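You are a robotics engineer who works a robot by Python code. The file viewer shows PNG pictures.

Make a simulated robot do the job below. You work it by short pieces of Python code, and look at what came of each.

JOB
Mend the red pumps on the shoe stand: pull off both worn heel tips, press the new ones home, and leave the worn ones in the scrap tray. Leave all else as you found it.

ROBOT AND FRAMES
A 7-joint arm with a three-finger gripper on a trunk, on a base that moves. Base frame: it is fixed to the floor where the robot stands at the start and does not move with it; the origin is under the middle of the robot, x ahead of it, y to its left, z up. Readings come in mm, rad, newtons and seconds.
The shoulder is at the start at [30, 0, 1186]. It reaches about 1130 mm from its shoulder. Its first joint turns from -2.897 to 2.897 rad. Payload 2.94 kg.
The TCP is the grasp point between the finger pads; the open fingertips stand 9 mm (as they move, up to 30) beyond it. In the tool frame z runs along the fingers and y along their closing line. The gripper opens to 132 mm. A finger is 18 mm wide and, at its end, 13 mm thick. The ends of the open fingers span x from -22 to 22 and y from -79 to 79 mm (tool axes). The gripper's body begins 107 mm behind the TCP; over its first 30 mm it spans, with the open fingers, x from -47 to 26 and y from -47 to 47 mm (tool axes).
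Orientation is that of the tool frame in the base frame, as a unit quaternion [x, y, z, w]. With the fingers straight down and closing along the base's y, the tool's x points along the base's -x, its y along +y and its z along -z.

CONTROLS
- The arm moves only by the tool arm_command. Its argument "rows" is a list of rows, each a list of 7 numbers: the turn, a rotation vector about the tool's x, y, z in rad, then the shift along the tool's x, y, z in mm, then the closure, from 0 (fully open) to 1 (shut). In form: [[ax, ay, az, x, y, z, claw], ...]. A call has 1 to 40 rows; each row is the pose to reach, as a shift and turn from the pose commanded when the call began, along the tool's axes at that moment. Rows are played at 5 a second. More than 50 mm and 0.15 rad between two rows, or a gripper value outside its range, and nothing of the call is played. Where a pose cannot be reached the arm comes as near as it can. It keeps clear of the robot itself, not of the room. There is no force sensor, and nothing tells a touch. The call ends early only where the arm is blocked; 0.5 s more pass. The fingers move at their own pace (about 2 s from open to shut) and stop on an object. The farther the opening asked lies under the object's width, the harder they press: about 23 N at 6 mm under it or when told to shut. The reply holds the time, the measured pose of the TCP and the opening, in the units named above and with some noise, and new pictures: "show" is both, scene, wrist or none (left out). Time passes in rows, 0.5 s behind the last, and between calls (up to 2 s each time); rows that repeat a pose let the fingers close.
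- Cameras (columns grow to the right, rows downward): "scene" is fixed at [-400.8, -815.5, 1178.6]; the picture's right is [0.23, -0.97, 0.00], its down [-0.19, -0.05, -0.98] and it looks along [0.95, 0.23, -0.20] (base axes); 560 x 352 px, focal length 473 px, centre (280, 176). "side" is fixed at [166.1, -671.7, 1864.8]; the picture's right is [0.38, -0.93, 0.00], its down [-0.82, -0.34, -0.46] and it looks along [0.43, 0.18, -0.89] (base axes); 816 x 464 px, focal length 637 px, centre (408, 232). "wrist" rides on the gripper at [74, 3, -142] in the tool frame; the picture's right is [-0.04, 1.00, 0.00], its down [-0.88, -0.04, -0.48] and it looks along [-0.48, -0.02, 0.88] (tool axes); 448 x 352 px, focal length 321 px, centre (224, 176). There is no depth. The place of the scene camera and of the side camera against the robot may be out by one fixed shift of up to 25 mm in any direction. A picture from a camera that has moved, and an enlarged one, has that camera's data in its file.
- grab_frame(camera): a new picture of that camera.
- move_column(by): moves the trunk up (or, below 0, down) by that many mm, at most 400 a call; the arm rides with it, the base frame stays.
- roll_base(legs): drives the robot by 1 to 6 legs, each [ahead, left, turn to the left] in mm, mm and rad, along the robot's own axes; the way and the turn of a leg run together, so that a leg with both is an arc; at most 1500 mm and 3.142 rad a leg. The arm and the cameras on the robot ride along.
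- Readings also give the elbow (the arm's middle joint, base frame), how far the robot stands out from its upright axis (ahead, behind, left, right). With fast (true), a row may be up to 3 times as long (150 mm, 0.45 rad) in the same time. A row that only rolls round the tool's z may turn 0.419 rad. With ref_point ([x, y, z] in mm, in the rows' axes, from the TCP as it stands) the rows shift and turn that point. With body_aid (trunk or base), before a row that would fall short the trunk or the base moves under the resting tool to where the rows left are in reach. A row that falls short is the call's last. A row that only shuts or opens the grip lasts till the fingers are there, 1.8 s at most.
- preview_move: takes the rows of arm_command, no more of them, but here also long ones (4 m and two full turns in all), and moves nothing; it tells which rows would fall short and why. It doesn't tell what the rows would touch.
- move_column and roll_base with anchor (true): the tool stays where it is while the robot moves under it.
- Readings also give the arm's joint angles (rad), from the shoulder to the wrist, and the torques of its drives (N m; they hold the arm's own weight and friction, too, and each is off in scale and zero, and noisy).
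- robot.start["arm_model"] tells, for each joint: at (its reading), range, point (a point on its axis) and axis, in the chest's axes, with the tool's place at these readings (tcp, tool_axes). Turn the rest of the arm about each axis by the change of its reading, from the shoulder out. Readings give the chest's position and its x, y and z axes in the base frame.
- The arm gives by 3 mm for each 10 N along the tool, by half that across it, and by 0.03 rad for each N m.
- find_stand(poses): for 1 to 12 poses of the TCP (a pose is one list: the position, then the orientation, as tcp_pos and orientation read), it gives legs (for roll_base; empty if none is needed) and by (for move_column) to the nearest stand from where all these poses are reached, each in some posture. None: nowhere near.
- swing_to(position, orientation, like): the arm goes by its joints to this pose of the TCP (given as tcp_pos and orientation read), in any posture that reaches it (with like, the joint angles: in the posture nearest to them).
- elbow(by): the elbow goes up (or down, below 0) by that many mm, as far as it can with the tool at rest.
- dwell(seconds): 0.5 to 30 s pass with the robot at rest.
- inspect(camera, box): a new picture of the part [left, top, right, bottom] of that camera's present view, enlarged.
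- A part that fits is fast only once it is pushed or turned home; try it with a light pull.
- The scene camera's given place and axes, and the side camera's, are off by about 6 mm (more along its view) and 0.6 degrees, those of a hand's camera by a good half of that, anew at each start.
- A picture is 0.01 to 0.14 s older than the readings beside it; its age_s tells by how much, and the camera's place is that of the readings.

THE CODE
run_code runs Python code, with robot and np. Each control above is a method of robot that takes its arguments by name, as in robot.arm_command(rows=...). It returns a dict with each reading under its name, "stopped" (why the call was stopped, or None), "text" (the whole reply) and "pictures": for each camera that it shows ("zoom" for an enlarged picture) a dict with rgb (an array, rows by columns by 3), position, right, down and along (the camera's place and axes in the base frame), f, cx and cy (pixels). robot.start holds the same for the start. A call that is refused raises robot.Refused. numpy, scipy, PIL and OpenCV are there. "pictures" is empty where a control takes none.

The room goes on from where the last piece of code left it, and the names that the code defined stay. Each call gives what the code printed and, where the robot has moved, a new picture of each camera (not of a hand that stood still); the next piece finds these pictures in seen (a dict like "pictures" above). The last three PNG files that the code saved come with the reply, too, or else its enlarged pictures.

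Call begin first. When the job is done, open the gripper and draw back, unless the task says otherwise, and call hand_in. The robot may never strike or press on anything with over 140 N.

Request:
begin()

```text
The code runs in /workdir/runs/start0.
time: 0.0
tcp_pos: [164.3, -470.4, 1108.8]
orientation: [0.0, 1.0, 0.001, -0.001]
width: 131.8
joint angles: [1.297, 0.024, 0.393, 1.81, 0.0, 0.913, -1.297]
joint torques: [0.73, -15.61, -17.16, -14.97, 0.1, -0.09, 0.01]
elbow: [67.0, -127.8, 1596.1]
trunk travel left (down, up): [-250.0, 290.0]
robot x, y, heading: [1.8, -2.2, -0.004]
stands out: [270.0, 270.0, 270.0, 559.0]
chest position: [0.6, -2.3, 1185.5]
chest axes: [[1.0, 0.0, -0.0014], [0.0, 1.0, 0.0022], [0.0014, -0.0022, 1.0]]
at 0 s; pictures: scene, wrist, side
```

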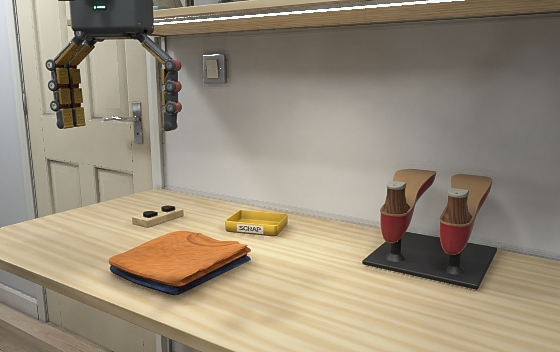

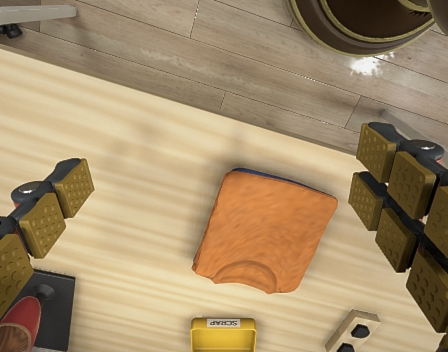

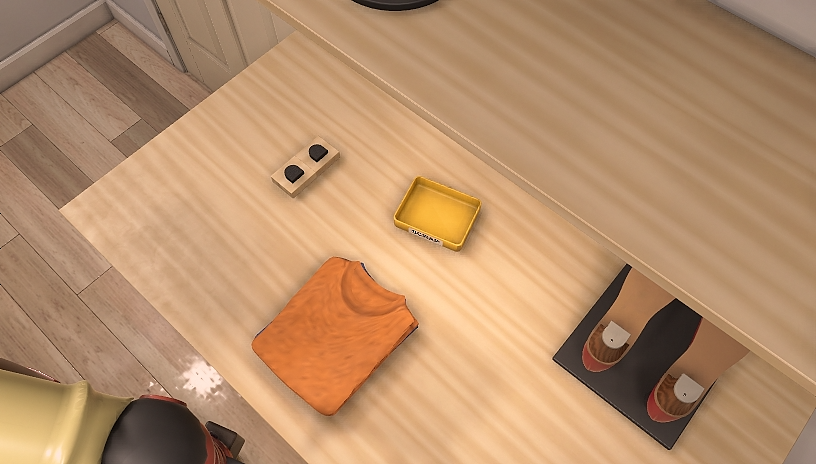

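```python
print(robot.start.keys())
print(robot.start['arm_model'])
print(robot.start['text'])
for k,v in robot.start['pictures'].items():
    print(k,{a:(b if a!='rgb' else b.shape) for a,b in v.items()})
r=robot.inspect(camera='scene',box=[350,150,510,300])
r=robot.inspect(camera='side',box=[560,290,740,440])
r=robot.inspect(camera='side',box=[260,120,360,210])
```

```text
dict_keys(['stopped', 'text', 'time', 'tcp_pos', 'orientation', 'width', 'joint angles', 'joint torques', 'elbow', 'trunk travel left (down, up)', 'robot x, y, heading', 'stands out', 'chest position', 'chest axes', 'pictures', 'arm_model'])
{'at': [1.29626, 0.02496, 0.39322, 1.81008, 0.0, 0.91211, -1.29643], 'range': [[-2.86234, 2.86234], [-1.46608, 2.05949], [-0.45379, 1.65806], [0.03491, 2.56563], [-2.86234, 2.86234], [-2.00713, 2.00713], [-3.00197, 3.00197]], 'point': [[28.6, 2.2, -176.9], [28.4, 2.6, 1.1], [29.6, -2.3, 224.6], [64.2, -125.9, 412.4], [99.5, -251.1, 364.9], [160.0, -465.3, 193.9], [160.1, -465.6, 123.9]], 'axis': [[0.0014, -0.0022, -1.0], [0.9626, 0.271, 0.0007], [0.9626, 0.271, 0.0007], [0.9626, 0.271, 0.0007], [0.2154, -0.7632, -0.6092], [0.9626, 0.2711, 0.0007], [0.0017, -0.0034, -1.0]], 'slides': [False, False, False, False, False, False, False], 'tcp': [160.4, -466.2, -74.1], 'tool_axes': [[-1.0, -0.0001, -0.0017], [0.0, 1.0, -0.0034], [0.0017, -0.0034, -1.0]]}
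time: 0.0
tcp_pos: [164.3, -470.4, 1108.8]
orientation: [0.0, 1.0, 0.001, -0.001]
width: 131.8
joint angles: [1.297, 0.024, 0.393, 1.81, 0.0, 0.913, -1.297]
joint torques: [0.73, -15.61, -17.16, -14.97, 0.1, -0.09, 0.01]
elbow: [67.0, -127.8, 1596.1]
trunk travel left (down, up): [-250.0, 290.0]
robot x, y, heading: [1.8, -2.2, -0.004]
stands out: [270.0, 270.0, 270.0, 559.0]
chest position: [0.6, -2.3, 1185.5]
chest axes: [[1.0, 0.0, -0.0014], [0.0, 1.0, 0.0022], [0.0014, -0.0022, 1.0]]
scene {'position': array([-400.8, -815.5, 1178.6]), 'right': array([ 0.2309, -0.973 ,  0.    ]), 'down': array([-0.1927, -0.0457, -0.9802]), 'along': array([ 0.9537,  0.2263, -0.198 ]), 'f': 472.8, 'cx': 280.0, 'cy': 176.0, 'age_s': 0.115, 'rgb': (352, 560, 3)}
wrist {'position': array([  89.4, -469.6, 1249.5]), 'right': array([0.0435, 0.9991, 0.002 ]), 'down': array([ 0.8787, -0.0392,  0.4757]), 'along': array([ 0.4753, -0.019 , -0.8796]), 'f': 320.8, 'cx': 224.0, 'cy': 176.0, 'age_s': 0.033, 'rgb': (352, 448, 3)}
side {'position': array([ 166.1, -671.7, 1864.8]), 'right': array([ 0.3785, -0.9256,  0.    ]), 'down': array([-0.8203, -0.3354, -0.4633]), 'along': array([ 0.4289,  0.1753, -0.8862]), 'f': 637.4, 'cx': 408.0, 'cy': 232.0, 'age_s': 0.109, 'rgb': (464, 816, 3)}
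at 0 s; pictures: 002_zoom.png, 003_zoom.png, 004_zoom.png
```

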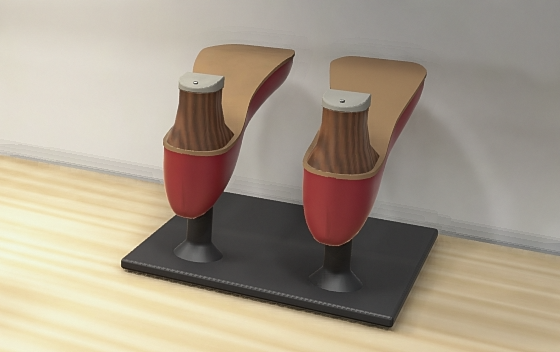

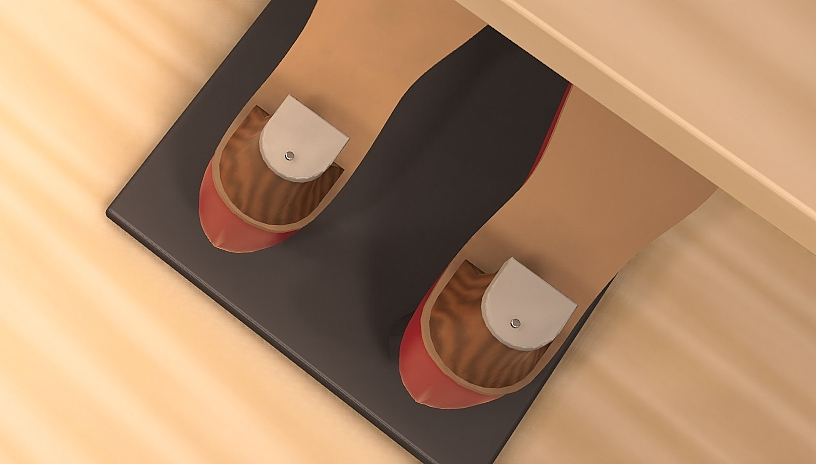

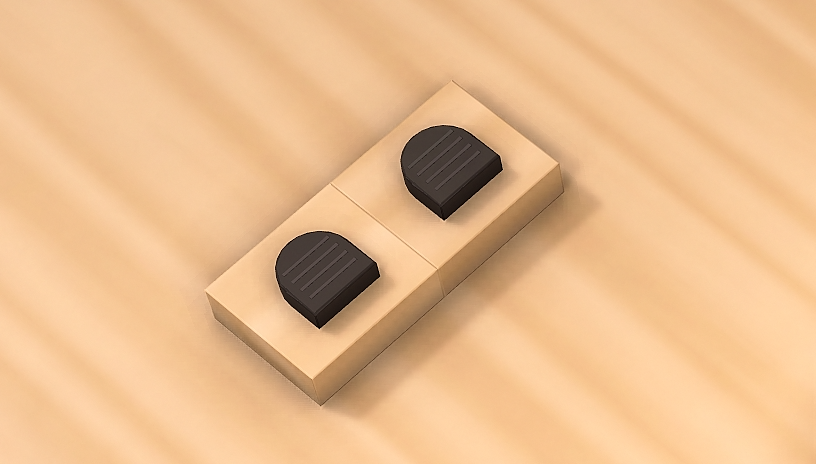

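```python
import cv2, json
from PIL import Image
from scipy.spatial.transform import Rotation as R
def ray(p,u,v):
    d=np.array(p['along'])+np.array(p['right'])*(u-p['cx'])/p['f']+np.array(p['down'])*(v-p['cy'])/p['f']
    return np.array(p['position'],float), d/np.linalg.norm(d)
def tri(obs):
    A=np.zeros((3,3));b=np.zeros(3)
    rs=[ray(*o) for o in obs]
    for o,d in rs:
        M=np.eye(3)-np.outer(d,d);A+=M;b+=M@o
    x=np.linalg.solve(A,b)
    return x,[round(float(np.linalg.norm((np.eye(3)-np.outer(d,d))@(x-o))),2) for o,d in rs]
def onz(p,u,v,z):
    o,d=ray(p,u,v);return o+d*(z-o[2])/d[2]
def proj(p,X):
    x=np.array(X,float)-p['position']
    return np.array([p['cx']+p['f']*(x@p['right'])/(x@p['along']),p['cy']+p['f']*(x@p['down'])/(x@p['along'])])
np.set_printoptions(precision=3,suppress=True,linewidth=160)
S=robot.start['pictures']
def zoom(cam,box):
    return robot.inspect(camera=cam,box=box)['pictures']['zoom']
z1=zoom('scene',[350,150,510,300]); z2=zoom('side',[560,290,740,440]); z3=zoom('side',[260,120,360,210]); 
print({a:(b if a!='rgb' else b.shape) for a,b in z1.items()})
print('nailL',tri([(z1,195,82),(z2,289.5,156)]))
print('nailR',tri([(z1,342,101),(z2,515.5,323)]))
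print('base corner',tri([(z1,122,262),(z2,107,212)]))
print('tipA',tri([(S['scene'],150,212),(S['side'],294,172)]))
print('tipB',tri([(S['scene'],168,207),(S['side'],318,151)]))
print('tablecorner',tri([(S['scene'],160,189),(S['side'],296,30)]))
print('tray',tri([(S['scene'],256,219),(S['side'],437,212)]))
z4=zoom('scene',[120,185,200,240]); z5=zoom('scene',[210,195,300,250]); z6=zoom('side',[380,165,500,260])
```

```text
{'position': array([-400.8, -815.5, 1178.6]), 'right': array([ 0.231, -0.973,  0.   ]), 'down': array([-0.193, -0.046, -0.98 ]), 'along': array([ 0.954,  0.226, -0.198]), 'f': 1109.5, 'cx': -72.0, 'cy': 61.0, 'age_s': 0.115, 'rgb': (352, 560, 3)}
nailL (array([ 543.141, -829.306,  976.487]), [5.74, 5.74])
nailR (array([ 506.291, -942.396,  975.104]), [5.51, 5.51])
base corner (array([ 544.861, -774.664,  809.472]), [6.44, 6.44])
tipA (array([ 698.342, -209.222,  836.173]), [8.23, 8.23])
tipB (array([ 760.488, -229.98 ,  834.898]), [8.11, 8.11])
tablecorner (array([1053.806,  -41.078,  811.026]), [2.53, 2.53])
tray (array([ 724.169, -493.389,  829.811]), [7.98, 7.98])
at 0 s; pictures: 008_zoom.png, 009_zoom.png, 010_zoom.png
```

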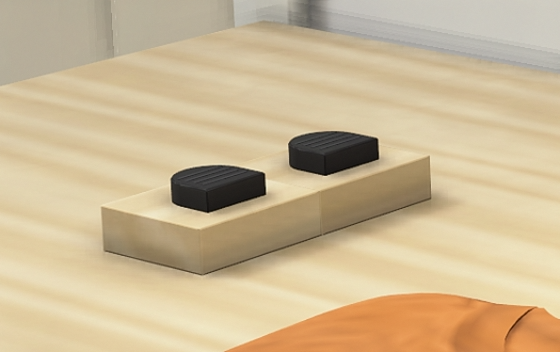

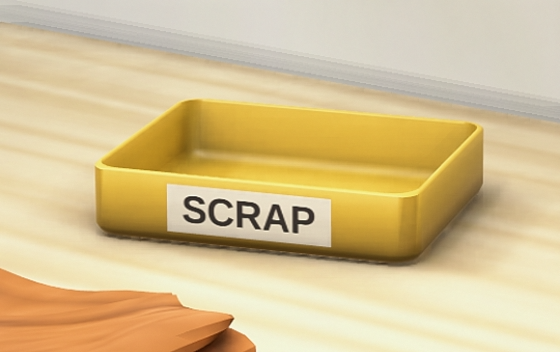

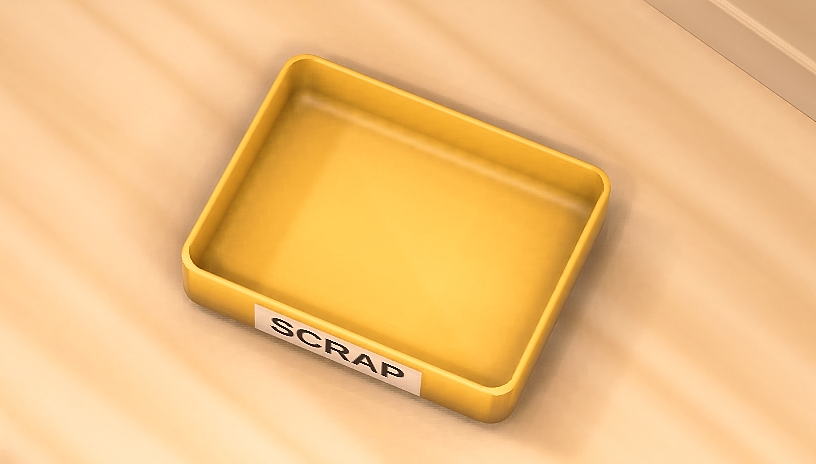

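```python
z7=zoom('scene',[140,0,560,100]); 
z8=zoom('side',[230,0,430,120]);
for uv in [(60,209),(290,464),(296,30),(816,420)]:
    print(uv,onz(S['side'],*uv,800))
for uv in [(0,228),(0,265),(235,351),(160,189),(560,262)]:
    print(uv,onz(S['scene'],*uv,800))
for z in [1200,1250,1300,1350]:
    print(z,[onz(S['side'],*uv,z) for uv in [(262,0),(816,405)]],[onz(S['scene'],*uv,z) for uv in [(153,27),(560,5)]])
```

```text
(60, 209) [474.526 176.668 800.   ]
(290, 464) [ 226.927 -445.002  800.   ]
(296, 30) [1062.377  -31.944  800.   ]
(816, 420) [  612.936 -1208.97    800.   ]
(0, 228) [584.389 171.839 800.   ]
(0, 265) [371.897 -29.698 800.   ]
(235, 351) [ 180.054 -611.625  800.   ]
(160, 189) [1096.756  -21.113  800.   ]
(560, 262) [  661.06  -1175.935   800.   ]
1200 [array([ 759.753, -199.768, 1200.   ]), array([  460.767, -1005.569,  1200.   ])] [array([-217.024, -718.622, 1200.   ]), array([-242.176, -861.085, 1200.   ])]
1250 [array([ 715.104, -235.262, 1250.   ]), array([ 438.605, -980.459, 1250.   ])] [array([ 212.359, -492.272, 1250.   ]), array([ 128.442, -967.593, 1250.   ])]
1300 [array([ 670.455, -270.756, 1300.   ]), array([ 416.442, -955.348, 1300.   ])] [array([ 641.742, -265.922, 1300.   ]), array([  499.06, -1074.1 ,  1300.  ])]
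1350 [array([ 625.806, -306.25 , 1350.   ]), array([ 394.28 , -930.238, 1350.   ])] [array([1071.125,  -39.573, 1350.   ]), array([  869.678, -1180.608,  1350.   ])]
at 0 s; pictures: 011_zoom.png, 012_zoom.png
```

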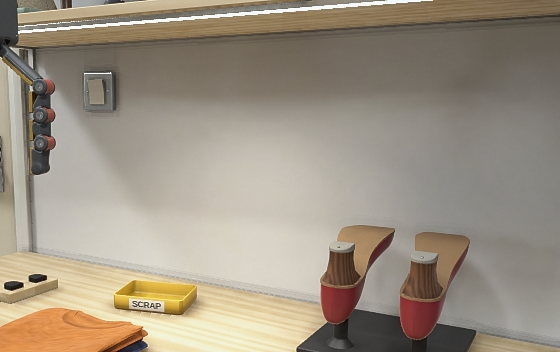

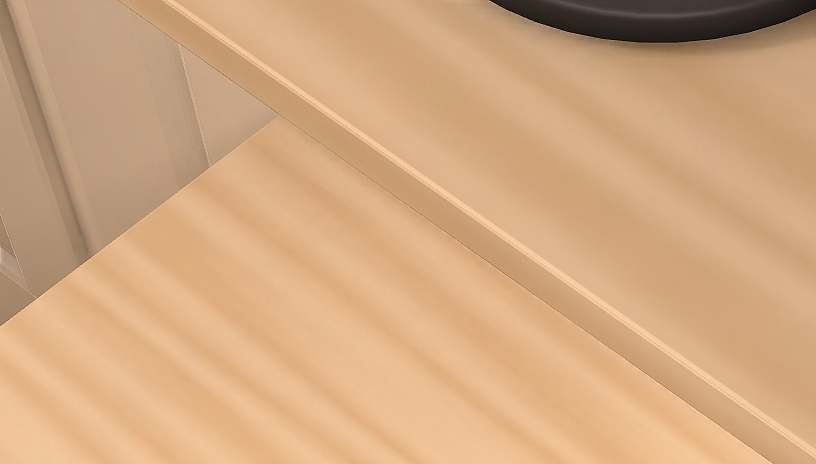

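```python
r=robot.grab_frame(camera='wrist'); print(r.keys()); print(r['text'])
print(onz(S['wrist'],40,12,60),onz(S['wrist'],70,12,60),onz(S['wrist'],10,30,30))
P=[]
for i in range(6):
    r=robot.dwell(seconds=0.5); P.append(r['tcp_pos']+r['orientation']+r['robot x, y, heading']+r['joint angles']+r['joint torques'])
print(np.array(P))
z7=zoom('scene',[140,0,260,70]); z8=zoom('scene',[300,0,420,70]); z9=zoom('wrist',[0,0,150,110])
```

```text
dict_keys(['stopped', 'text', 'taken', 'pictures'])
taken
[   90.606 -1074.978    60.   ] [  94.912 -976.18    60.   ] [  140.933 -1211.504    30.   ]
[[ 164.1   -470.9   1109.1      0.       1.       0.001   -0.001    1.8     -2.2     -0.004    1.297    0.026    0.393    1.808   -0.002    0.915   -1.297
     0.47   -16.07   -17.2    -14.66     0.09    -0.13     0.04 ]
 [ 164.2   -470.8   1109.2      0.       1.       0.001   -0.001    1.8     -2.2     -0.004    1.297    0.026    0.393    1.808   -0.002    0.915   -1.295
     0.55   -15.61   -17.12   -14.85     0.06    -0.06    -0.01 ]
 [ 164.2   -470.8   1109.2      0.       1.       0.001   -0.001    1.8     -2.2     -0.004    1.297    0.026    0.393    1.808   -0.002    0.915   -1.295
     0.66   -15.91   -17.3    -14.87     0.08    -0.07     0.02 ]
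 [ 164.2   -470.8   1109.2      0.       1.       0.001   -0.001    1.8     -2.2     -0.004    1.297    0.026    0.393    1.808   -0.002    0.915   -1.295
     0.65   -15.84   -17.4    -14.62     0.09    -0.06     0.   ]
 [ 164.2   -470.8   1109.2      0.       1.       0.001   -0.001    1.8     -2.2     -0.004    1.297    0.026    0.393    1.808   -0.002    0.915   -1.295
     0.5    -15.88   -16.99   -14.87     0.05    -0.09     0.05 ]
 [ 164.2   -470.8   1109.2      0.       1.       0.001   -0.001    1.8     -2.2     -0.004    1.297    0.026    0.393    1.808   -0.002    0.915   -1.295
     0.67   -15.97   -16.98   -14.83     0.08    -0.06     0.   ]]
at 3 s; pictures: scene, wrist, side, 020_zoom.png, 021_zoom.png, 022_zoom.png
```

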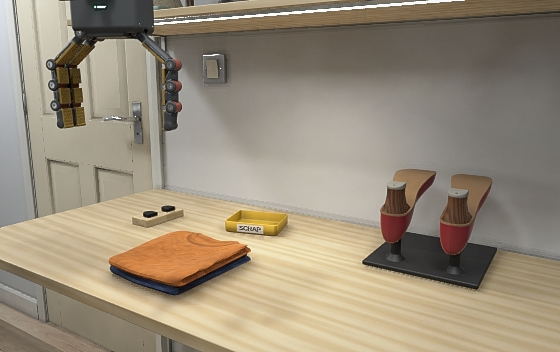

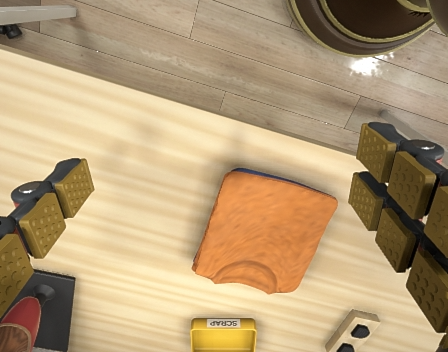

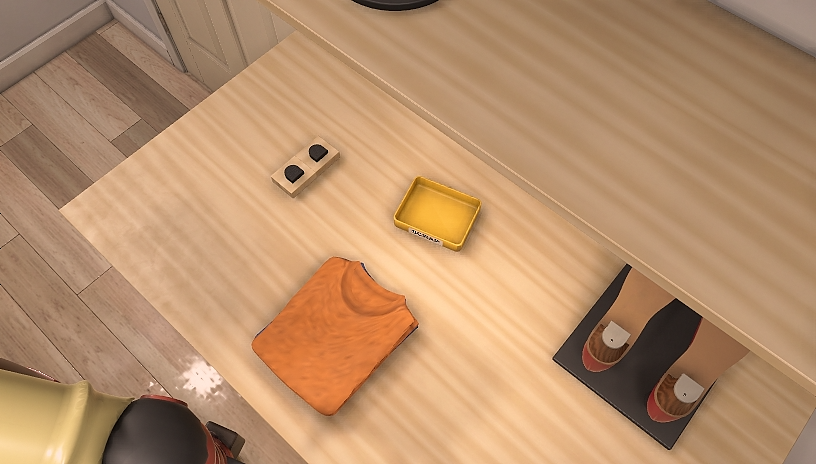

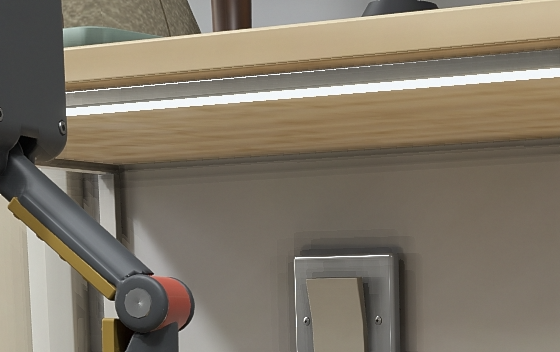

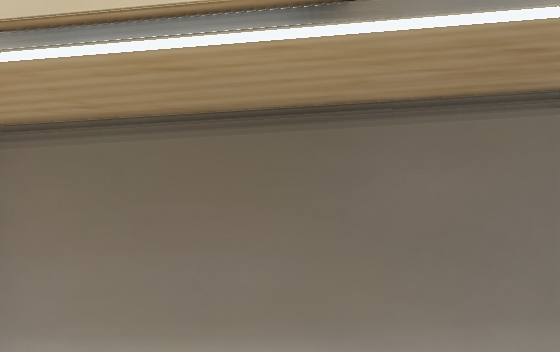

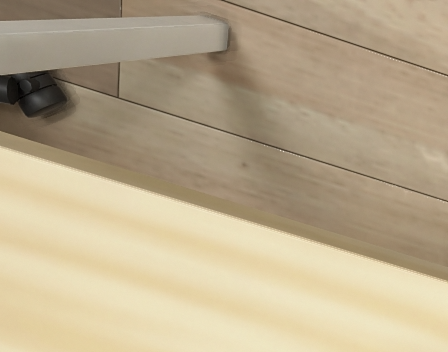

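```python
th=np.radians(-21.7)
A_=np.array([np.cos(th),np.sin(th),0]);B_=np.array([-np.sin(th),np.cos(th),0]);Z_=np.array([0,0,1.])
def ab(X): return np.array([X@A_,X@B_,X[2]])
def W(a,b,z): return a*A_+b*B_+z*Z_
def ona(p,u,v,a):
    o,d=ray(p,u,v);return o+d*(a-o@A_)/(d@A_)
for a in [680,700,720,750]:
    print(a,'front bottom',ab(ona(z7,65,80,a)),ab(ona(z7,560,36,a)),'side',ab(ona(S['side'],259,0,a)),ab(ona(S['side'],816,408,a)),'led',ab(ona(z7,65,116,a+30)),ab(ona(z7,560,79,a+30)))
print('back',ab(ona(z7,120,167,1000)),ab(ona(z7,560,140,1000)),ab(ona(z8,560,90,1000)))
print('nails',ab(np.array([543.141, -829.306,  976.487])),ab(np.array([506.291, -942.396,  975.104])))
# tip outlines
for n,pts,z in [('L',[(289,95),(349,138),(289.5,156),(264,128),(326,172)],976),('R',[(512,257),(577,306),(515.5,323)],976)]:
    print(n,[ab(onz(z2,*p,z)) for p in pts])
print('new',[ab(onz(z3,*p,835)) for p in [(443,206),(501,155),(317,316),(378,263),(410,140),(285,245)]])
print('block',[ab(onz(z3,*p,825)) for p in [(453,81),(560,162),(314,378),(205,291)]])
print('tray',[ab(onz(z6,*p,830)) for p in [(295,52),(615,177),(510,398),(178,260)]])
```

```text
680 front bottom [ 680.     -31.73  1318.693] [ 680.    -332.799 1314.116] side [ 680.     -72.552 1371.947] [ 680.    -705.219 1397.373] led [ 710.       4.56  1307.029] [ 710.    -309.718 1302.152]
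700 front bottom [ 700.      -8.446 1322.424] [ 700.    -317.534 1317.726] side [ 700.     -37.203 1336.402] [ 700.    -715.498 1363.662] led [ 730.      27.879 1310.318] [ 730.    -294.448 1305.317]
720 front bottom [ 720.      14.838 1326.156] [ 720.    -302.269 1321.335] side [ 720.      -1.854 1300.857] [ 720.    -725.778 1329.95 ] led [ 750.      51.199 1313.608] [ 750.    -279.178 1308.481]
750 front bottom [ 750.      49.765 1331.753] [ 750.    -279.371 1326.75 ] side [ 750.      51.169 1247.539] [ 750.    -741.198 1279.383] led [ 780.      86.178 1318.542] [ 780.    -256.273 1313.228]
back [1000.     289.492 1318.021] [1000.     -87.945 1313.917] [1000.    -532.133 1310.987]
nails [ 811.283 -569.711  976.487] [ 818.859 -688.411  975.104]
L [array([ 838.784, -557.117,  976.   ]), array([ 840.857, -589.851,  976.   ]), array([ 814.285, -574.89 ,  976.   ]), array([ 817.192, -558.239,  976.   ]), array([ 819.722, -591.65 ,  976.   ])]
R [array([ 845.411, -675.955,  976.   ]), array([ 846.55 , -709.323,  976.   ]), array([ 820.759, -693.555,  976.   ])]
new [array([781.248,  47.397, 835.   ]), array([812.136,  48.76 , 835.   ]), array([716.178,  44.775, 835.   ]), array([747.306,  45.948, 835.   ]), array([792.825,  78.738, 835.   ]), array([728.542,  76.923, 835.   ])]
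block [array([826.79 ,  93.628, 825.   ]), array([829.563,  36.074, 825.   ]), array([700.64 ,  31.163, 825.   ]), array([697.435,  89.149, 825.   ])]
tray [array([ 892.084, -114.845,  830.   ]), array([ 936.291, -242.722,  830.   ]), array([ 837.441, -276.805,  830.   ]), array([ 793.644, -147.228,  830.   ])]
at 3 s; pictures: none, as the robot has not moved
```

```python
st={'claw':0.0}
def upd(r):
    st['r']=r; st['p']=np.array(r['tcp_pos'],float); st['R']=R.from_quat(r['orientation']); return r
def rep(r=None):
    r=r or st['r']
    M=R.from_quat(r['orientation']).as_matrix()
    print('t',r['time'],'ab',ab(np.array(r['tcp_pos'])),'z',ab(M[:,2]),'y',ab(M[:,1]),'w',r['width'],'stopped',r['stopped'])
    print('   q',r['joint angles'],'tau',r['joint torques'],'elbow',ab(np.array(r['elbow'])))
def grip(c,n=1):
    st['claw']=c
    return upd(robot.arm_command(rows=[[0,0,0,0,0,0,c]]*n))
def save(name,imgs,cols=None):
    imgs=[i['rgb'] if isinstance(i,dict) else i for i in imgs]
    cols=cols or len(imgs)
    h=max(i.shape[0] for i in imgs);w=max(i.shape[1] for i in imgs)
    rows=(len(imgs)+cols-1)//cols
    o=np.zeros((h*rows,w*cols,3),np.uint8)
    for k,i in enumerate(imgs):
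        o[(k//cols)*h:(k//cols)*h+i.shape[0],(k%cols)*w:(k%cols)*w+i.shape[1]]=i
    Image.fromarray(o).save(name)
G=[];GW=[]
for c in [0.0,0.55,0.75,1.0]:
    r=grip(c,2);print(c,r['width'],r['tcp_pos'])
    G.append(zoom('scene',[40,50,200,160])); GW.append(robot.grab_frame(camera='wrist')['pictures']['wrist'])
save('g.png',G,2);save('gw.png',GW,2)
print(proj(G[0],st['p']),G[0]['f'])
```

```text
0.0 131.8 [162.3, -469.7, 1108.5]
0.55 58.5 [162.1, -469.6, 1110.4]
0.75 32.8 [162.5, -469.6, 1110.5]
1.0 0.0 [162.1, -469.3, 1110.3]
[294.14  265.199] 1513.0
at 8 s; pictures: scene, wrist, side, g.png, gw.png
```

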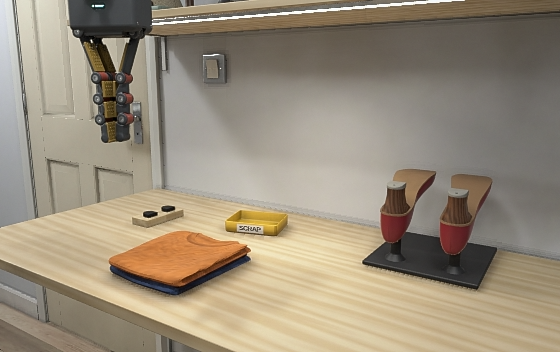

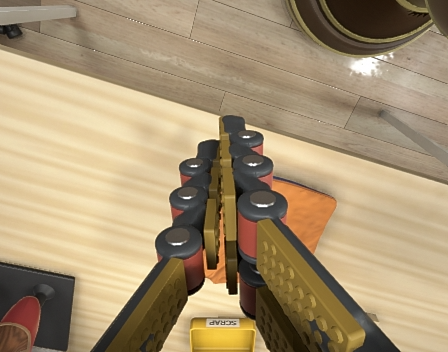

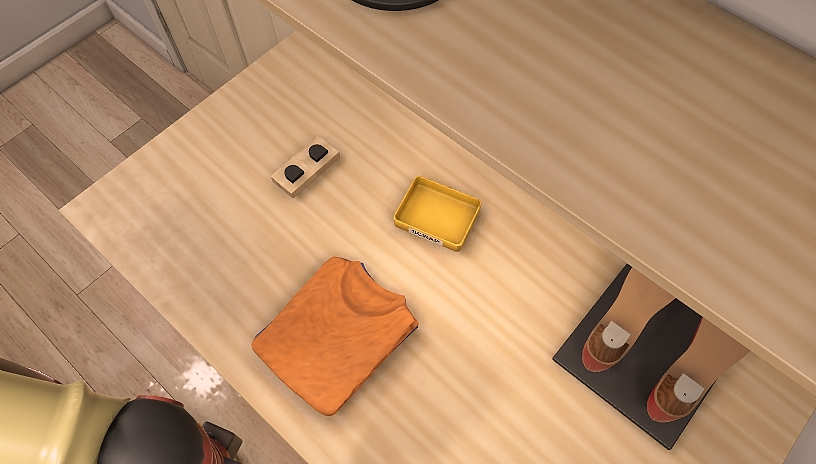

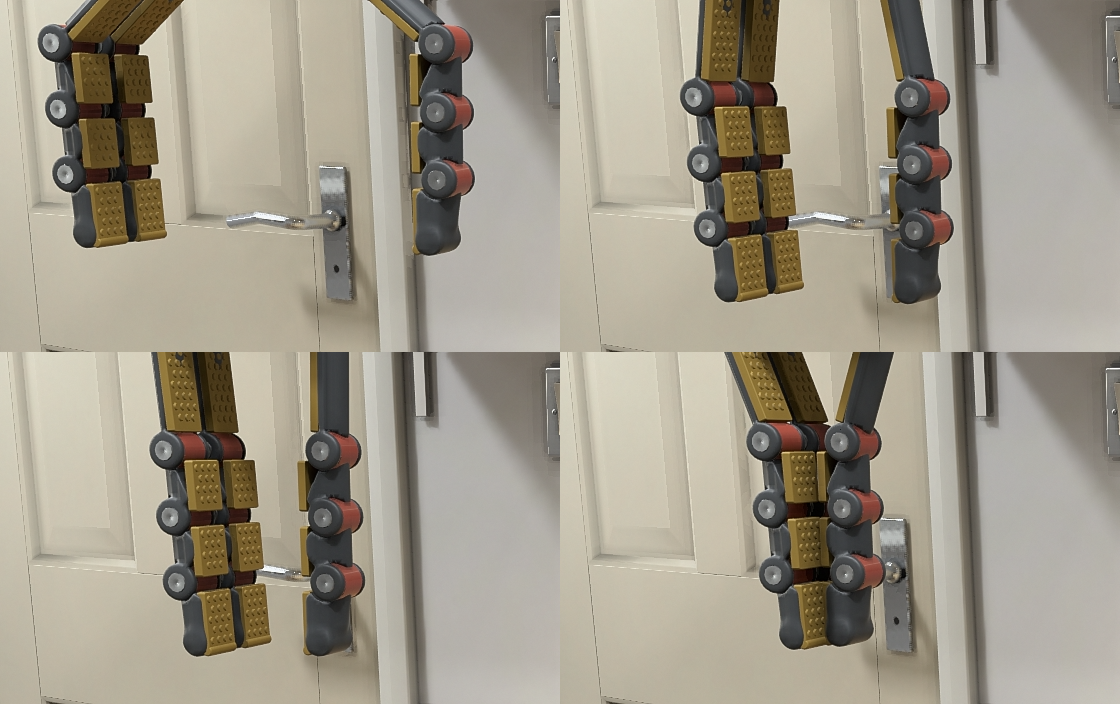

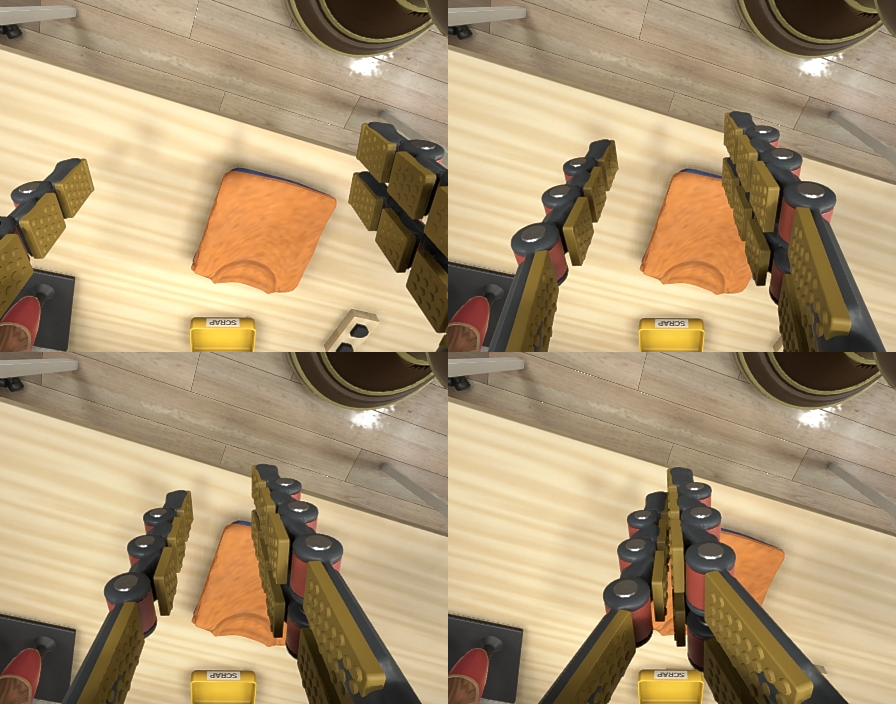

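```python
cmd={'p':st['p'].copy(),'R':st['R']}
def mkrows(p,Rt,claw,step=30,astep=0.1,p0=None,R0=None,hold=0):
    p0=cmd['p'] if p0 is None else p0; R0=cmd['R'] if R0 is None else R0
    d=R0.inv().apply(p-p0); rv=(R0.inv()*Rt).as_rotvec()
    n=int(max(1,np.ceil(np.linalg.norm(d)/step),np.ceil(np.linalg.norm(rv)/astep)))
    rows=[list(map(float,np.r_[rv*k/n,d*k/n,claw])) for k in range(1,n+1)]
    return rows+[rows[-1]]*hold
def goto(p=None,Rt=None,claw=None,step=30,astep=0.1,hold=0,quiet=False,**kw):
    p=cmd['p'] if p is None else np.array(p,float); Rt=cmd['R'] if Rt is None else Rt
    if claw is not None: st['claw']=claw
    rows=mkrows(p,Rt,st['claw'],step,astep,hold=hold)
    assert len(rows)<=40,len(rows)
    r=upd(robot.arm_command(rows=rows,**kw))
    if r['stopped']:
        print('STOPPED',r['text']); cmd['p']=st['p'].copy();cmd['R']=st['R']
    else:
        cmd['p']=p.copy();cmd['R']=Rt
    if not quiet:
        rep(r); print('   err',ab(st['p']-p),'rot',ab((st['R']*Rt.inv()).as_rotvec()))
    return r
def sync():
    cmd['p']=st['p'].copy();cmd['R']=st['R']
def ori(yaw,tilt):
    # fingers down, tool x pointing opposite to heading yaw (deg, table frame); tilt leans the fingers toward the heading
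    h=np.cos(np.radians(yaw))*A_+np.sin(np.radians(yaw))*B_
    t=np.radians(tilt)
    z=np.sin(t)*h-np.cos(t)*Z_; x=-np.cos(t)*h-np.sin(t)*Z_; y=np.cross(z,x)
    return R.from_matrix(np.c_[x,y,z])
def prev(p,Rt):
    rows=mkrows(np.array(p,float),Rt,st['claw'],100,0.3)
    return robot.preview_move(rows=rows)['text']
print(prev(W(324,-376,940),ori(0,0)))
r=goto(W(324,-376,940),ori(0,0),claw=0.75)
print(r['text'])
zz=zoom('scene',[0,0,260,200])
save('a.png',[zz])
```

```text
every row is in reach
t 10.0 ab [ 325.806 -375.979  939.7  ] z [ 0.    -0.002 -1.   ] y [ 0.002  1.    -0.002] w 32.7 stopped None
   q [1.299, 0.201, 0.567, 1.813, 0.003, 0.557, -0.923] tau [0.41, -18.76, -17.34, -10.32, 0.06, -0.23, 0.07] elbow [ 168.694 -173.738 1535.7  ]
   err [ 1.806  0.021 -0.3  ] rot [-0.002 -0.    -0.002]
time: 10.0
tcp_pos: [163.7, -469.8, 939.7]
orientation: [0.189, 0.982, -0.001, 0.0]
width: 32.7
joint angles: [1.299, 0.201, 0.567, 1.813, 0.003, 0.557, -0.923]
joint torques: [0.41, -18.76, -17.34, -10.32, 0.06, -0.23, 0.07]
elbow: [92.5, -223.8, 1535.7]
joints allow a turn about the tool's z of: [3.84, -2.094]
trunk travel left (down, up): [-250.0, 290.0]
robot x, y, heading: [1.8, -2.2, -0.004]
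stands out: [270.0, 270.0, 270.0, 532.0]
chest position: [1.9, -4.3, 1184.3]
chest axes: [[1.0, 0.0, -0.0015], [0.0, 1.0, 0.0031], [0.0015, -0.0031, 1.0]]
at 10 s; pictures: scene, wrist, side, a.png
```

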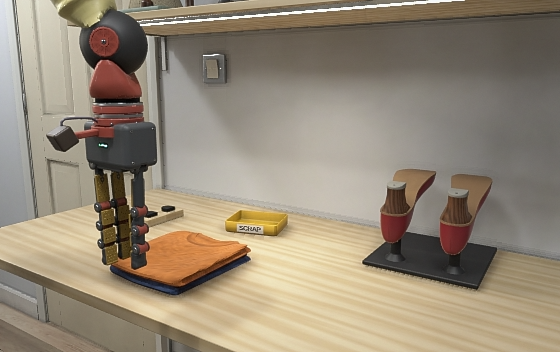

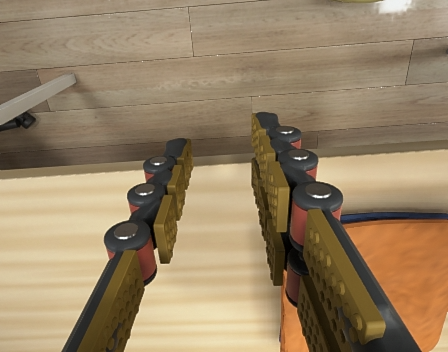

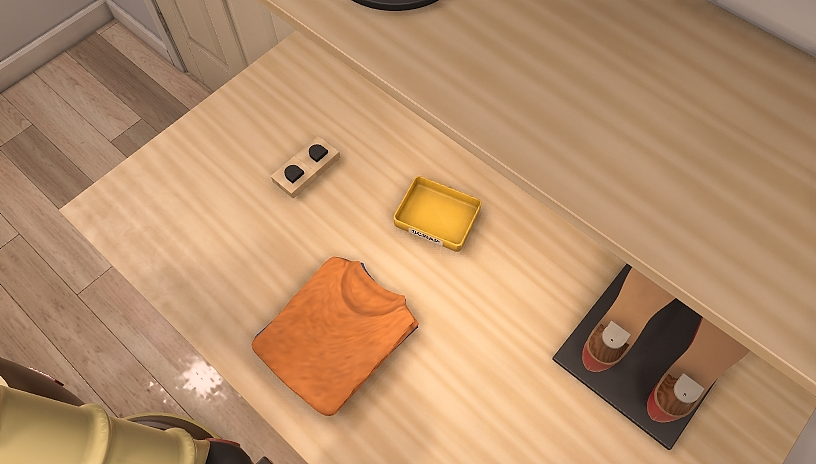

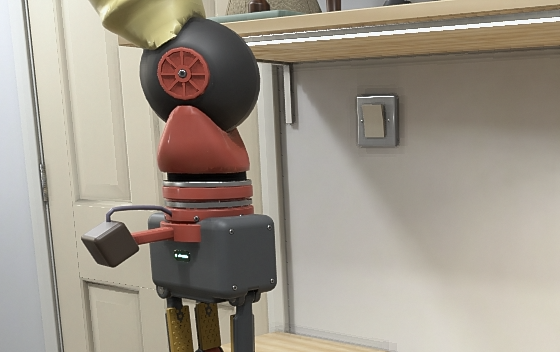

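```python
print(prev(W(280,-376,1080),ori(-95,15)))
r=goto(W(280,-376,1080),ori(-95,15),claw=0.0)
```

```text
every row is in reach
t 13.8 ab [ 281.368 -376.55  1079.8  ] z [-0.018 -0.256 -0.966] y [ 0.996 -0.087  0.005] w 132.1 stopped None
   q [1.271, -0.166, 0.545, 1.965, -0.305, 0.627, 1.0] tau [0.76, -12.6, -16.17, -14.32, -0.12, -0.75, 0.08] elbow [  78.993  -53.806 1600.   ]
   err [ 1.368 -0.55  -0.2  ] rot [ 0.002 -0.005  0.   ]
at 14 s; pictures: scene, wrist, side
```

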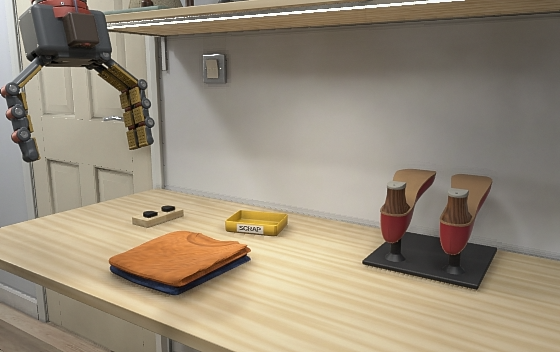

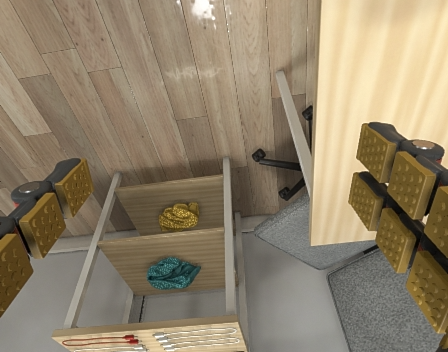

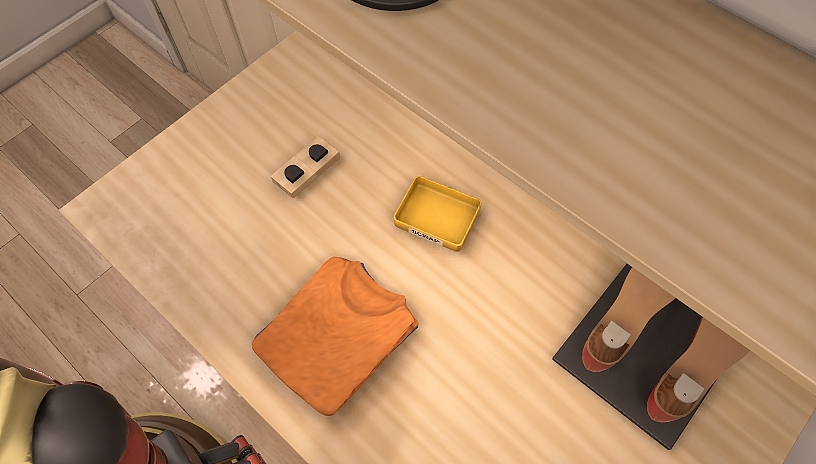

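```python
w=seen['wrist']
print('leg',ab(onz(w,280,73,0)),'rack',ab(onz(w,227,160,0)),ab(onz(w,117,175,0)),'table edge',ab(onz(w,320,5,795)),ab(onz(w,311,245,795)))
print('other leg',ab(onz(GW[2],380,113,0)))
t=W(55,-230,0)
r=upd(robot.roll_base(legs=[[float(t[0]-1.8),float(t[1]+2.2),float(th+0.004)]])); sync(); print(r['text']); rep()
```

```text
leg [ 454.392 -865.339    0.   ] rack [  191.884 -1282.466     0.   ] [ -373.56  -1302.999     0.   ] table edge [ 394.342 -392.286  795.   ] [ 410.292 -875.017  795.   ]
other leg [412.905 313.347   0.   ]
time: 16.3
tcp_pos: [-133.6, -684.8, 1078.8]
orientation: [0.927, 0.351, -0.121, 0.047]
width: 132.1
joint angles: [1.271, -0.166, 0.546, 1.967, -0.307, 0.625, 1.0]
joint torques: [0.25, -12.68, -16.65, -14.07, -0.21, -0.74, 0.05]
elbow: [-56.2, -313.5, 1600.0]
trunk travel left (down, up): [-250.0, 290.0]
robot x, y, heading: [-82.4, -215.2, -0.38]
stands out: [270.0, 293.0, 270.0, 511.0]
chest position: [-78.7, -220.2, 1185.6]
chest axes: [[0.9283, -0.3717, -0.0012], [0.3717, 0.9283, 0.0021], [0.0003, -0.0024, 1.0]]
t 16.3 ab [ 129.07  -685.668 1078.8  ] z [-0.114 -0.231 -0.966] y [ 0.893 -0.451  0.002] w 132.1 stopped None
   q [1.271, -0.166, 0.546, 1.967, -0.307, 0.625, 1.0] tau [0.25, -12.68, -16.65, -14.07, -0.21, -0.74, 0.05] elbow [  63.698 -312.063 1600.   ]
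at 16 s; pictures: scene, wrist, side
```

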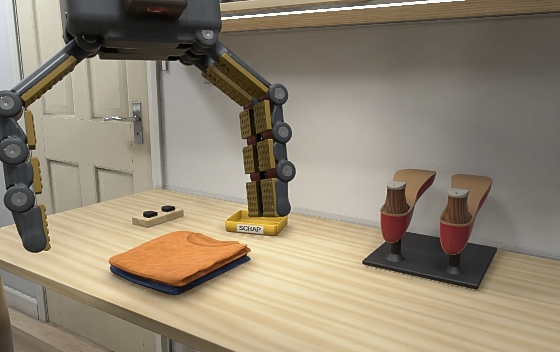

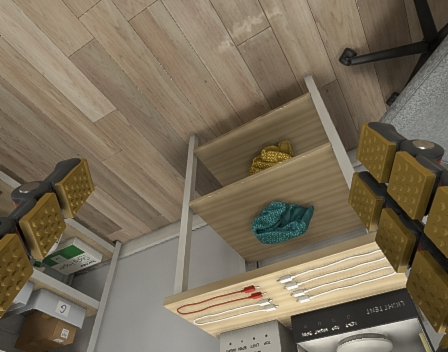

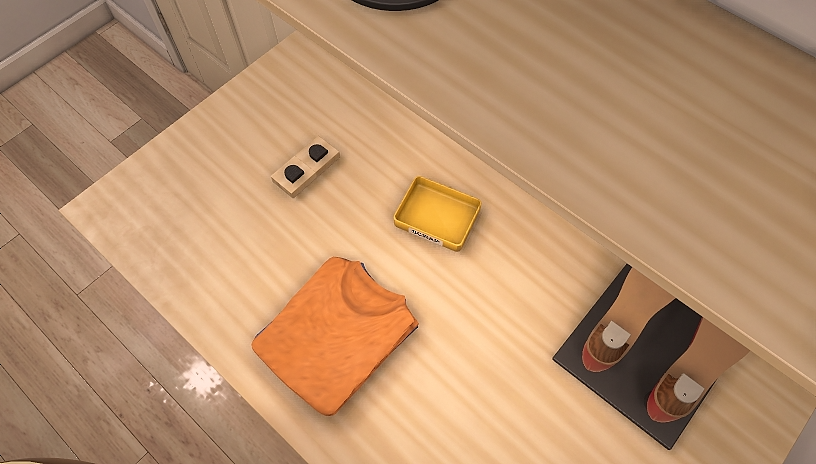

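```python
r=upd(robot.roll_base(legs=[[65,0,0]])); sync()
print(r['robot x, y, heading'])
print(prev(W(520,-600,1080),ori(0,62)))
r=goto(W(520,-600,1080),ori(0,62),claw=0.0)
V={}
V['w1']=robot.grab_frame(camera='wrist')['pictures']['wrist']
```

```text
[-21.4, -243.5, -0.378]
every row is in reach
STOPPED time: 20.9
tcp_pos: [37.9, -722.6, 1079.8]
orientation: [0.756, 0.598, -0.128, 0.235]
width: 132.1
joint angles: [1.175, -0.398, 0.794, 2.058, 0.492, 0.169, -0.218]
joint torques: [0.86, -9.57, -16.39, -14.33, 0.31, -1.15, 0.04]
elbow: [10.9, -291.1, 1605.6]
joints allow a turn about the tool's z of: [4.712, -0.524]
trunk travel left (down, up): [-271.0, 269.0]
robot x, y, heading: [-21.6, -243.4, -0.378]
stands out: [311.0, 289.0, 270.0, 453.0]
chest position: [-16.5, -244.2, 1207.2]
chest axes: [[0.9284, -0.3717, -0.0015], [0.3717, 0.9284, 0.0015], [0.0008, -0.002, 1.0]]
stopped in row 9: the arm was blocked (arm near the robot's body); the commanded pose is now the measured one
t 20.9 ab [ 302.393 -657.378 1079.8  ] z [ 0.269 -0.44  -0.857] y [0.96  0.194 0.202] w 132.1 stopped stopped in row 9: the arm was blocked (arm near the robot's body); the commanded pose is now the measured one
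   q [1.175, -0.398, 0.794, 2.058, 0.492, 0.169, -0.218] tau [0.86, -9.57, -16.39, -14.33, 0.31, -1.15, 0.04] elbow [ 117.761 -266.44  1605.6  ]
   err [-217.607  -57.378   -0.2  ] rot [ 0.555  0.343 -1.268]
at 21 s; pictures: scene, wrist, side
```

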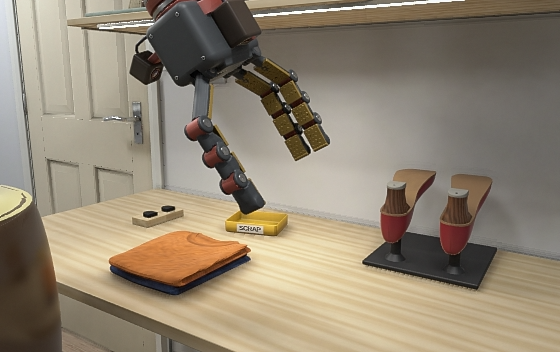

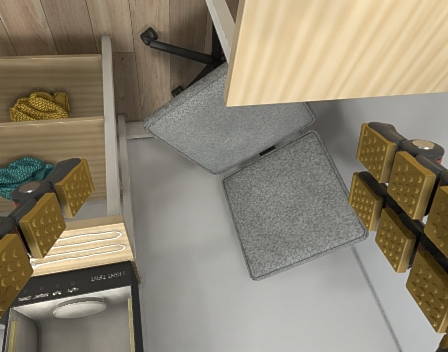

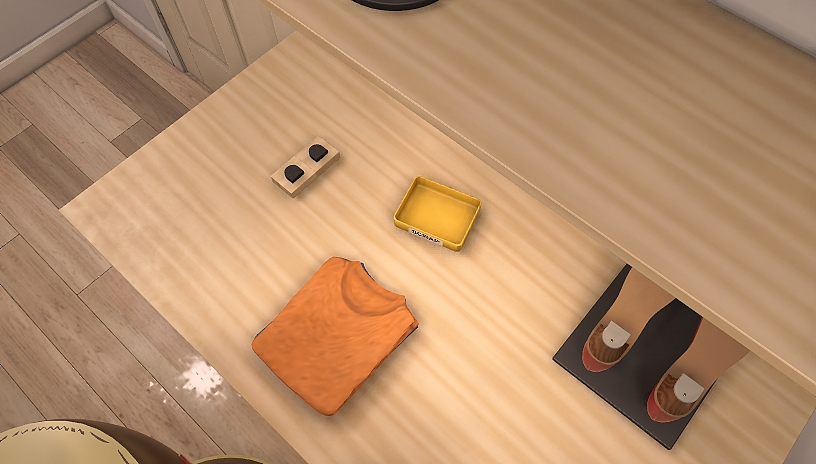

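```python
AM=robot.start['arm_model']
def fk(q,r=None):
    r=r or st['r']
    pts=np.array(AM['point']+[AM['tcp']],float); ax=np.array(AM['axis'],float); T=np.array(AM['tool_axes'],float).T
    for i in range(7):
        Rm=R.from_rotvec(ax[i]/np.linalg.norm(ax[i])*(q[i]-AM['at'][i])).as_matrix()
        pts[i+1:]=(pts[i+1:]-pts[i])@Rm.T+pts[i]; ax[i+1:]=ax[i+1:]@Rm.T; T=Rm@T
    C=np.array(r['chest axes']).T; c=np.array(r['chest position'])
    return pts@C.T+c,ax@C.T,C@T
pts,ax,T=fk(st['r']['joint angles']); print(pts[-1],st['p'],[ab(p) for p in pts])
r=goto(W(420,-657,1100),cmd['R'])
r=upd(robot.move_column(by=-200,anchor=True)); sync(); rep(); print(r['text'])
```

```text
[  39.098 -721.141 1082.944] [  37.9 -722.6 1079.8] [array([ 103.305, -230.578, 1030.26 ]), array([ 103.368, -230.45 , 1208.261]), array([  70.157, -150.314, 1414.3  ]), array([ 117.929, -265.316, 1604.666]), array([ 162.409, -372.458, 1529.036]), array([ 230.764, -537.095, 1312.231]), array([ 249.576, -568.091, 1252.353]), array([ 302.967, -655.579, 1082.944])]
t 22.2 ab [ 422.445 -657.497 1098.2  ] z [ 0.263 -0.439 -0.859] y [0.961 0.192 0.197] w 132.1 stopped None
   q [0.894, -0.152, 0.56, 2.025, -0.38, 0.183, 0.885] tau [0.82, -12.9, -16.75, -14.8, -0.14, -1.32, 0.17] elbow [ 162.444 -305.701 1618.8  ]
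   err [ 2.445 -0.497 -1.8  ] rot [ 0.001  0.006 -0.001]
t 28.5 ab [ 423.02 -658.13 1099.2 ] z [ 0.266 -0.441 -0.857] y [0.961 0.192 0.2  ] w 132.1 stopped None
   q [0.895, -0.311, 0.408, 1.854, -0.106, 0.653, 0.593] tau [0.71, -10.12, -16.53, -19.14, 0.04, -1.59, 0.09] elbow [  97.754 -228.876 1445.4  ]
time: 28.5
tcp_pos: [149.7, -767.9, 1099.2]
orientation: [0.756, 0.597, -0.129, 0.234]
width: 132.1
joint angles: [0.895, -0.311, 0.408, 1.854, -0.106, 0.653, 0.593]
joint torques: [0.71, -10.12, -16.53, -19.14, 0.04, -1.59, 0.09]
elbow: [6.2, -248.8, 1445.4]
trunk travel left (down, up): [-71.0, 469.0]
robot x, y, heading: [-21.6, -243.4, -0.378]
stands out: [430.0, 289.0, 270.0, 453.0]
chest position: [-17.5, -241.6, 1013.4]
chest axes: [[0.9284, -0.3717, -0.0018], [0.3717, 0.9284, 0.0007], [0.0014, -0.0013, 1.0]]
at 29 s; pictures: scene, wrist, side
```

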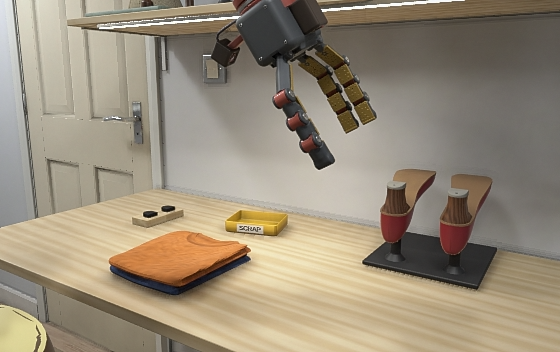

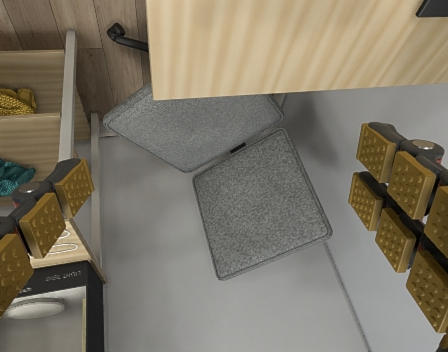

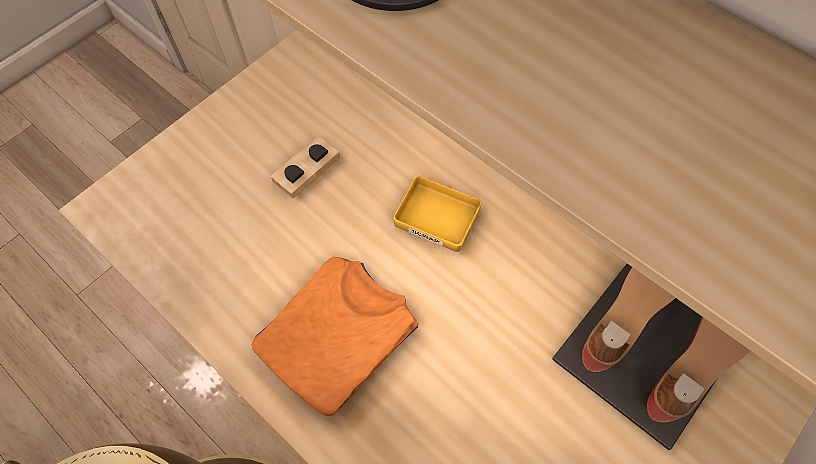

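```python
print(prev(W(620,-630,1080),ori(0,55)))
r=goto(W(620,-630,1080),ori(0,55),claw=0.0)
V={}
V['w1']=robot.grab_frame(camera='wrist')['pictures']['wrist']
pts,ax,T=fk(st['r']['joint angles']); print([ab(p) for p in pts])
```

```text
every row is in reach
t 32.1 ab [ 618.777 -628.338 1080.8  ] z [ 0.822  0.004 -0.569] y [-0.007  1.    -0.003] w 132.1 stopped None
   q [0.932, -0.262, 0.883, 1.424, 1.168, 0.805, -1.682] tau [0.77, -15.29, -21.14, -17.87, 1.25, 0.01, 0.14] elbow [ 166.214 -315.717 1388.5  ]
   err [-1.223  1.662  0.8  ] rot [-0.003 -0.005  0.007]
[array([ 102.403, -229.823,  837.234]), array([ 102.623, -229.657, 1015.235]), array([  68.422, -182.942, 1231.167]), array([ 166.003, -314.685, 1388.862]), array([ 247.142, -424.462, 1365.528]), array([ 395.506, -625.348, 1237.382]), array([ 453.06 , -625.281, 1197.533]), array([ 615.899, -624.876, 1084.881])]
at 32 s; pictures: scene, wrist, side
```

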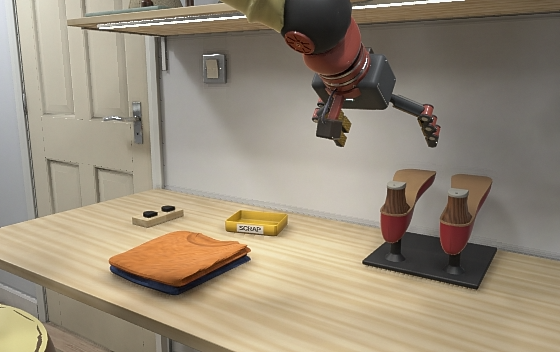

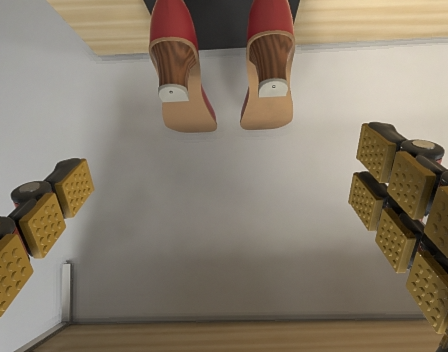

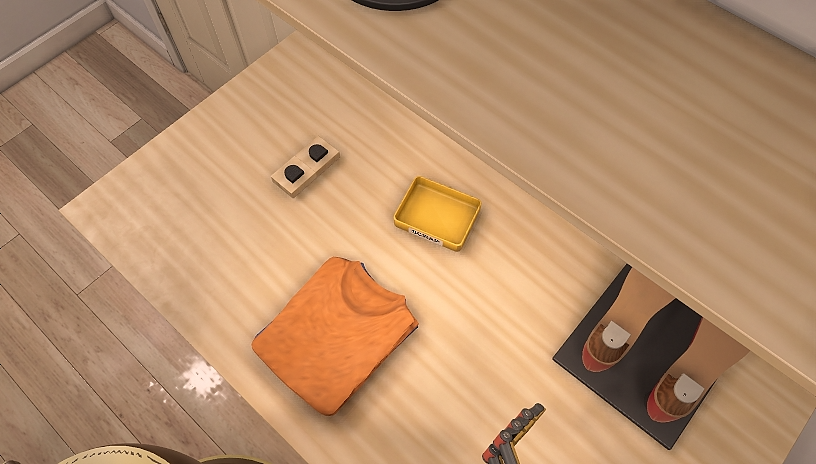

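```python
def wz(box=None):
    return zoom('wrist',box) if box else robot.grab_frame(camera='wrist')['pictures']['wrist']
V['w1z']=wz([140,40,310,140])
print(prev(W(600,-630,1170),ori(0,80)))
r=goto(W(600,-630,1170),ori(0,80)); V['w2']=wz(); V['w2z']=wz([150,150,300,300])
r=goto(W(600,-630,1320),ori(0,80)); V['w3']=wz(); V['w3z']=wz([150,100,300,250])
save('a.png',[V['w2'],V['w3'],V['w2z'],V['w3z']],2); save('b.png',[V['w1z']])
```

```text
every row is in reach
t 33.5 ab [ 596.899 -630.156 1170.4  ] z [ 0.985 -0.003 -0.174] y [ 0.003  1.    -0.   ] w 132.1 stopped None
   q [1.047, -0.417, 1.045, 1.428, 1.662, 1.028, -2.037] tau [0.22, -12.98, -21.02, -18.28, 1.72, 1.04, 0.11] elbow [ 139.097 -297.879 1376.   ]
   err [-3.101 -0.156  0.4  ] rot [-0.    -0.    -0.003]
t 34.9 ab [ 599.5   -629.121 1317.9  ] z [ 0.984 -0.001 -0.177] y [0.001 1.    0.   ] w 132.1 stopped None
   q [1.042, -0.396, 0.833, 1.326, 1.482, 1.023, -1.691] tau [0.13, -12.56, -19.88, -18.5, 1.8, 0.03, 0.09] elbow [ 125.092 -268.366 1406.6  ]
   err [-0.5    0.879 -2.1  ] rot [ 0.     0.003 -0.001]
at 35 s; pictures: scene, wrist, side, a.png, b.png
```

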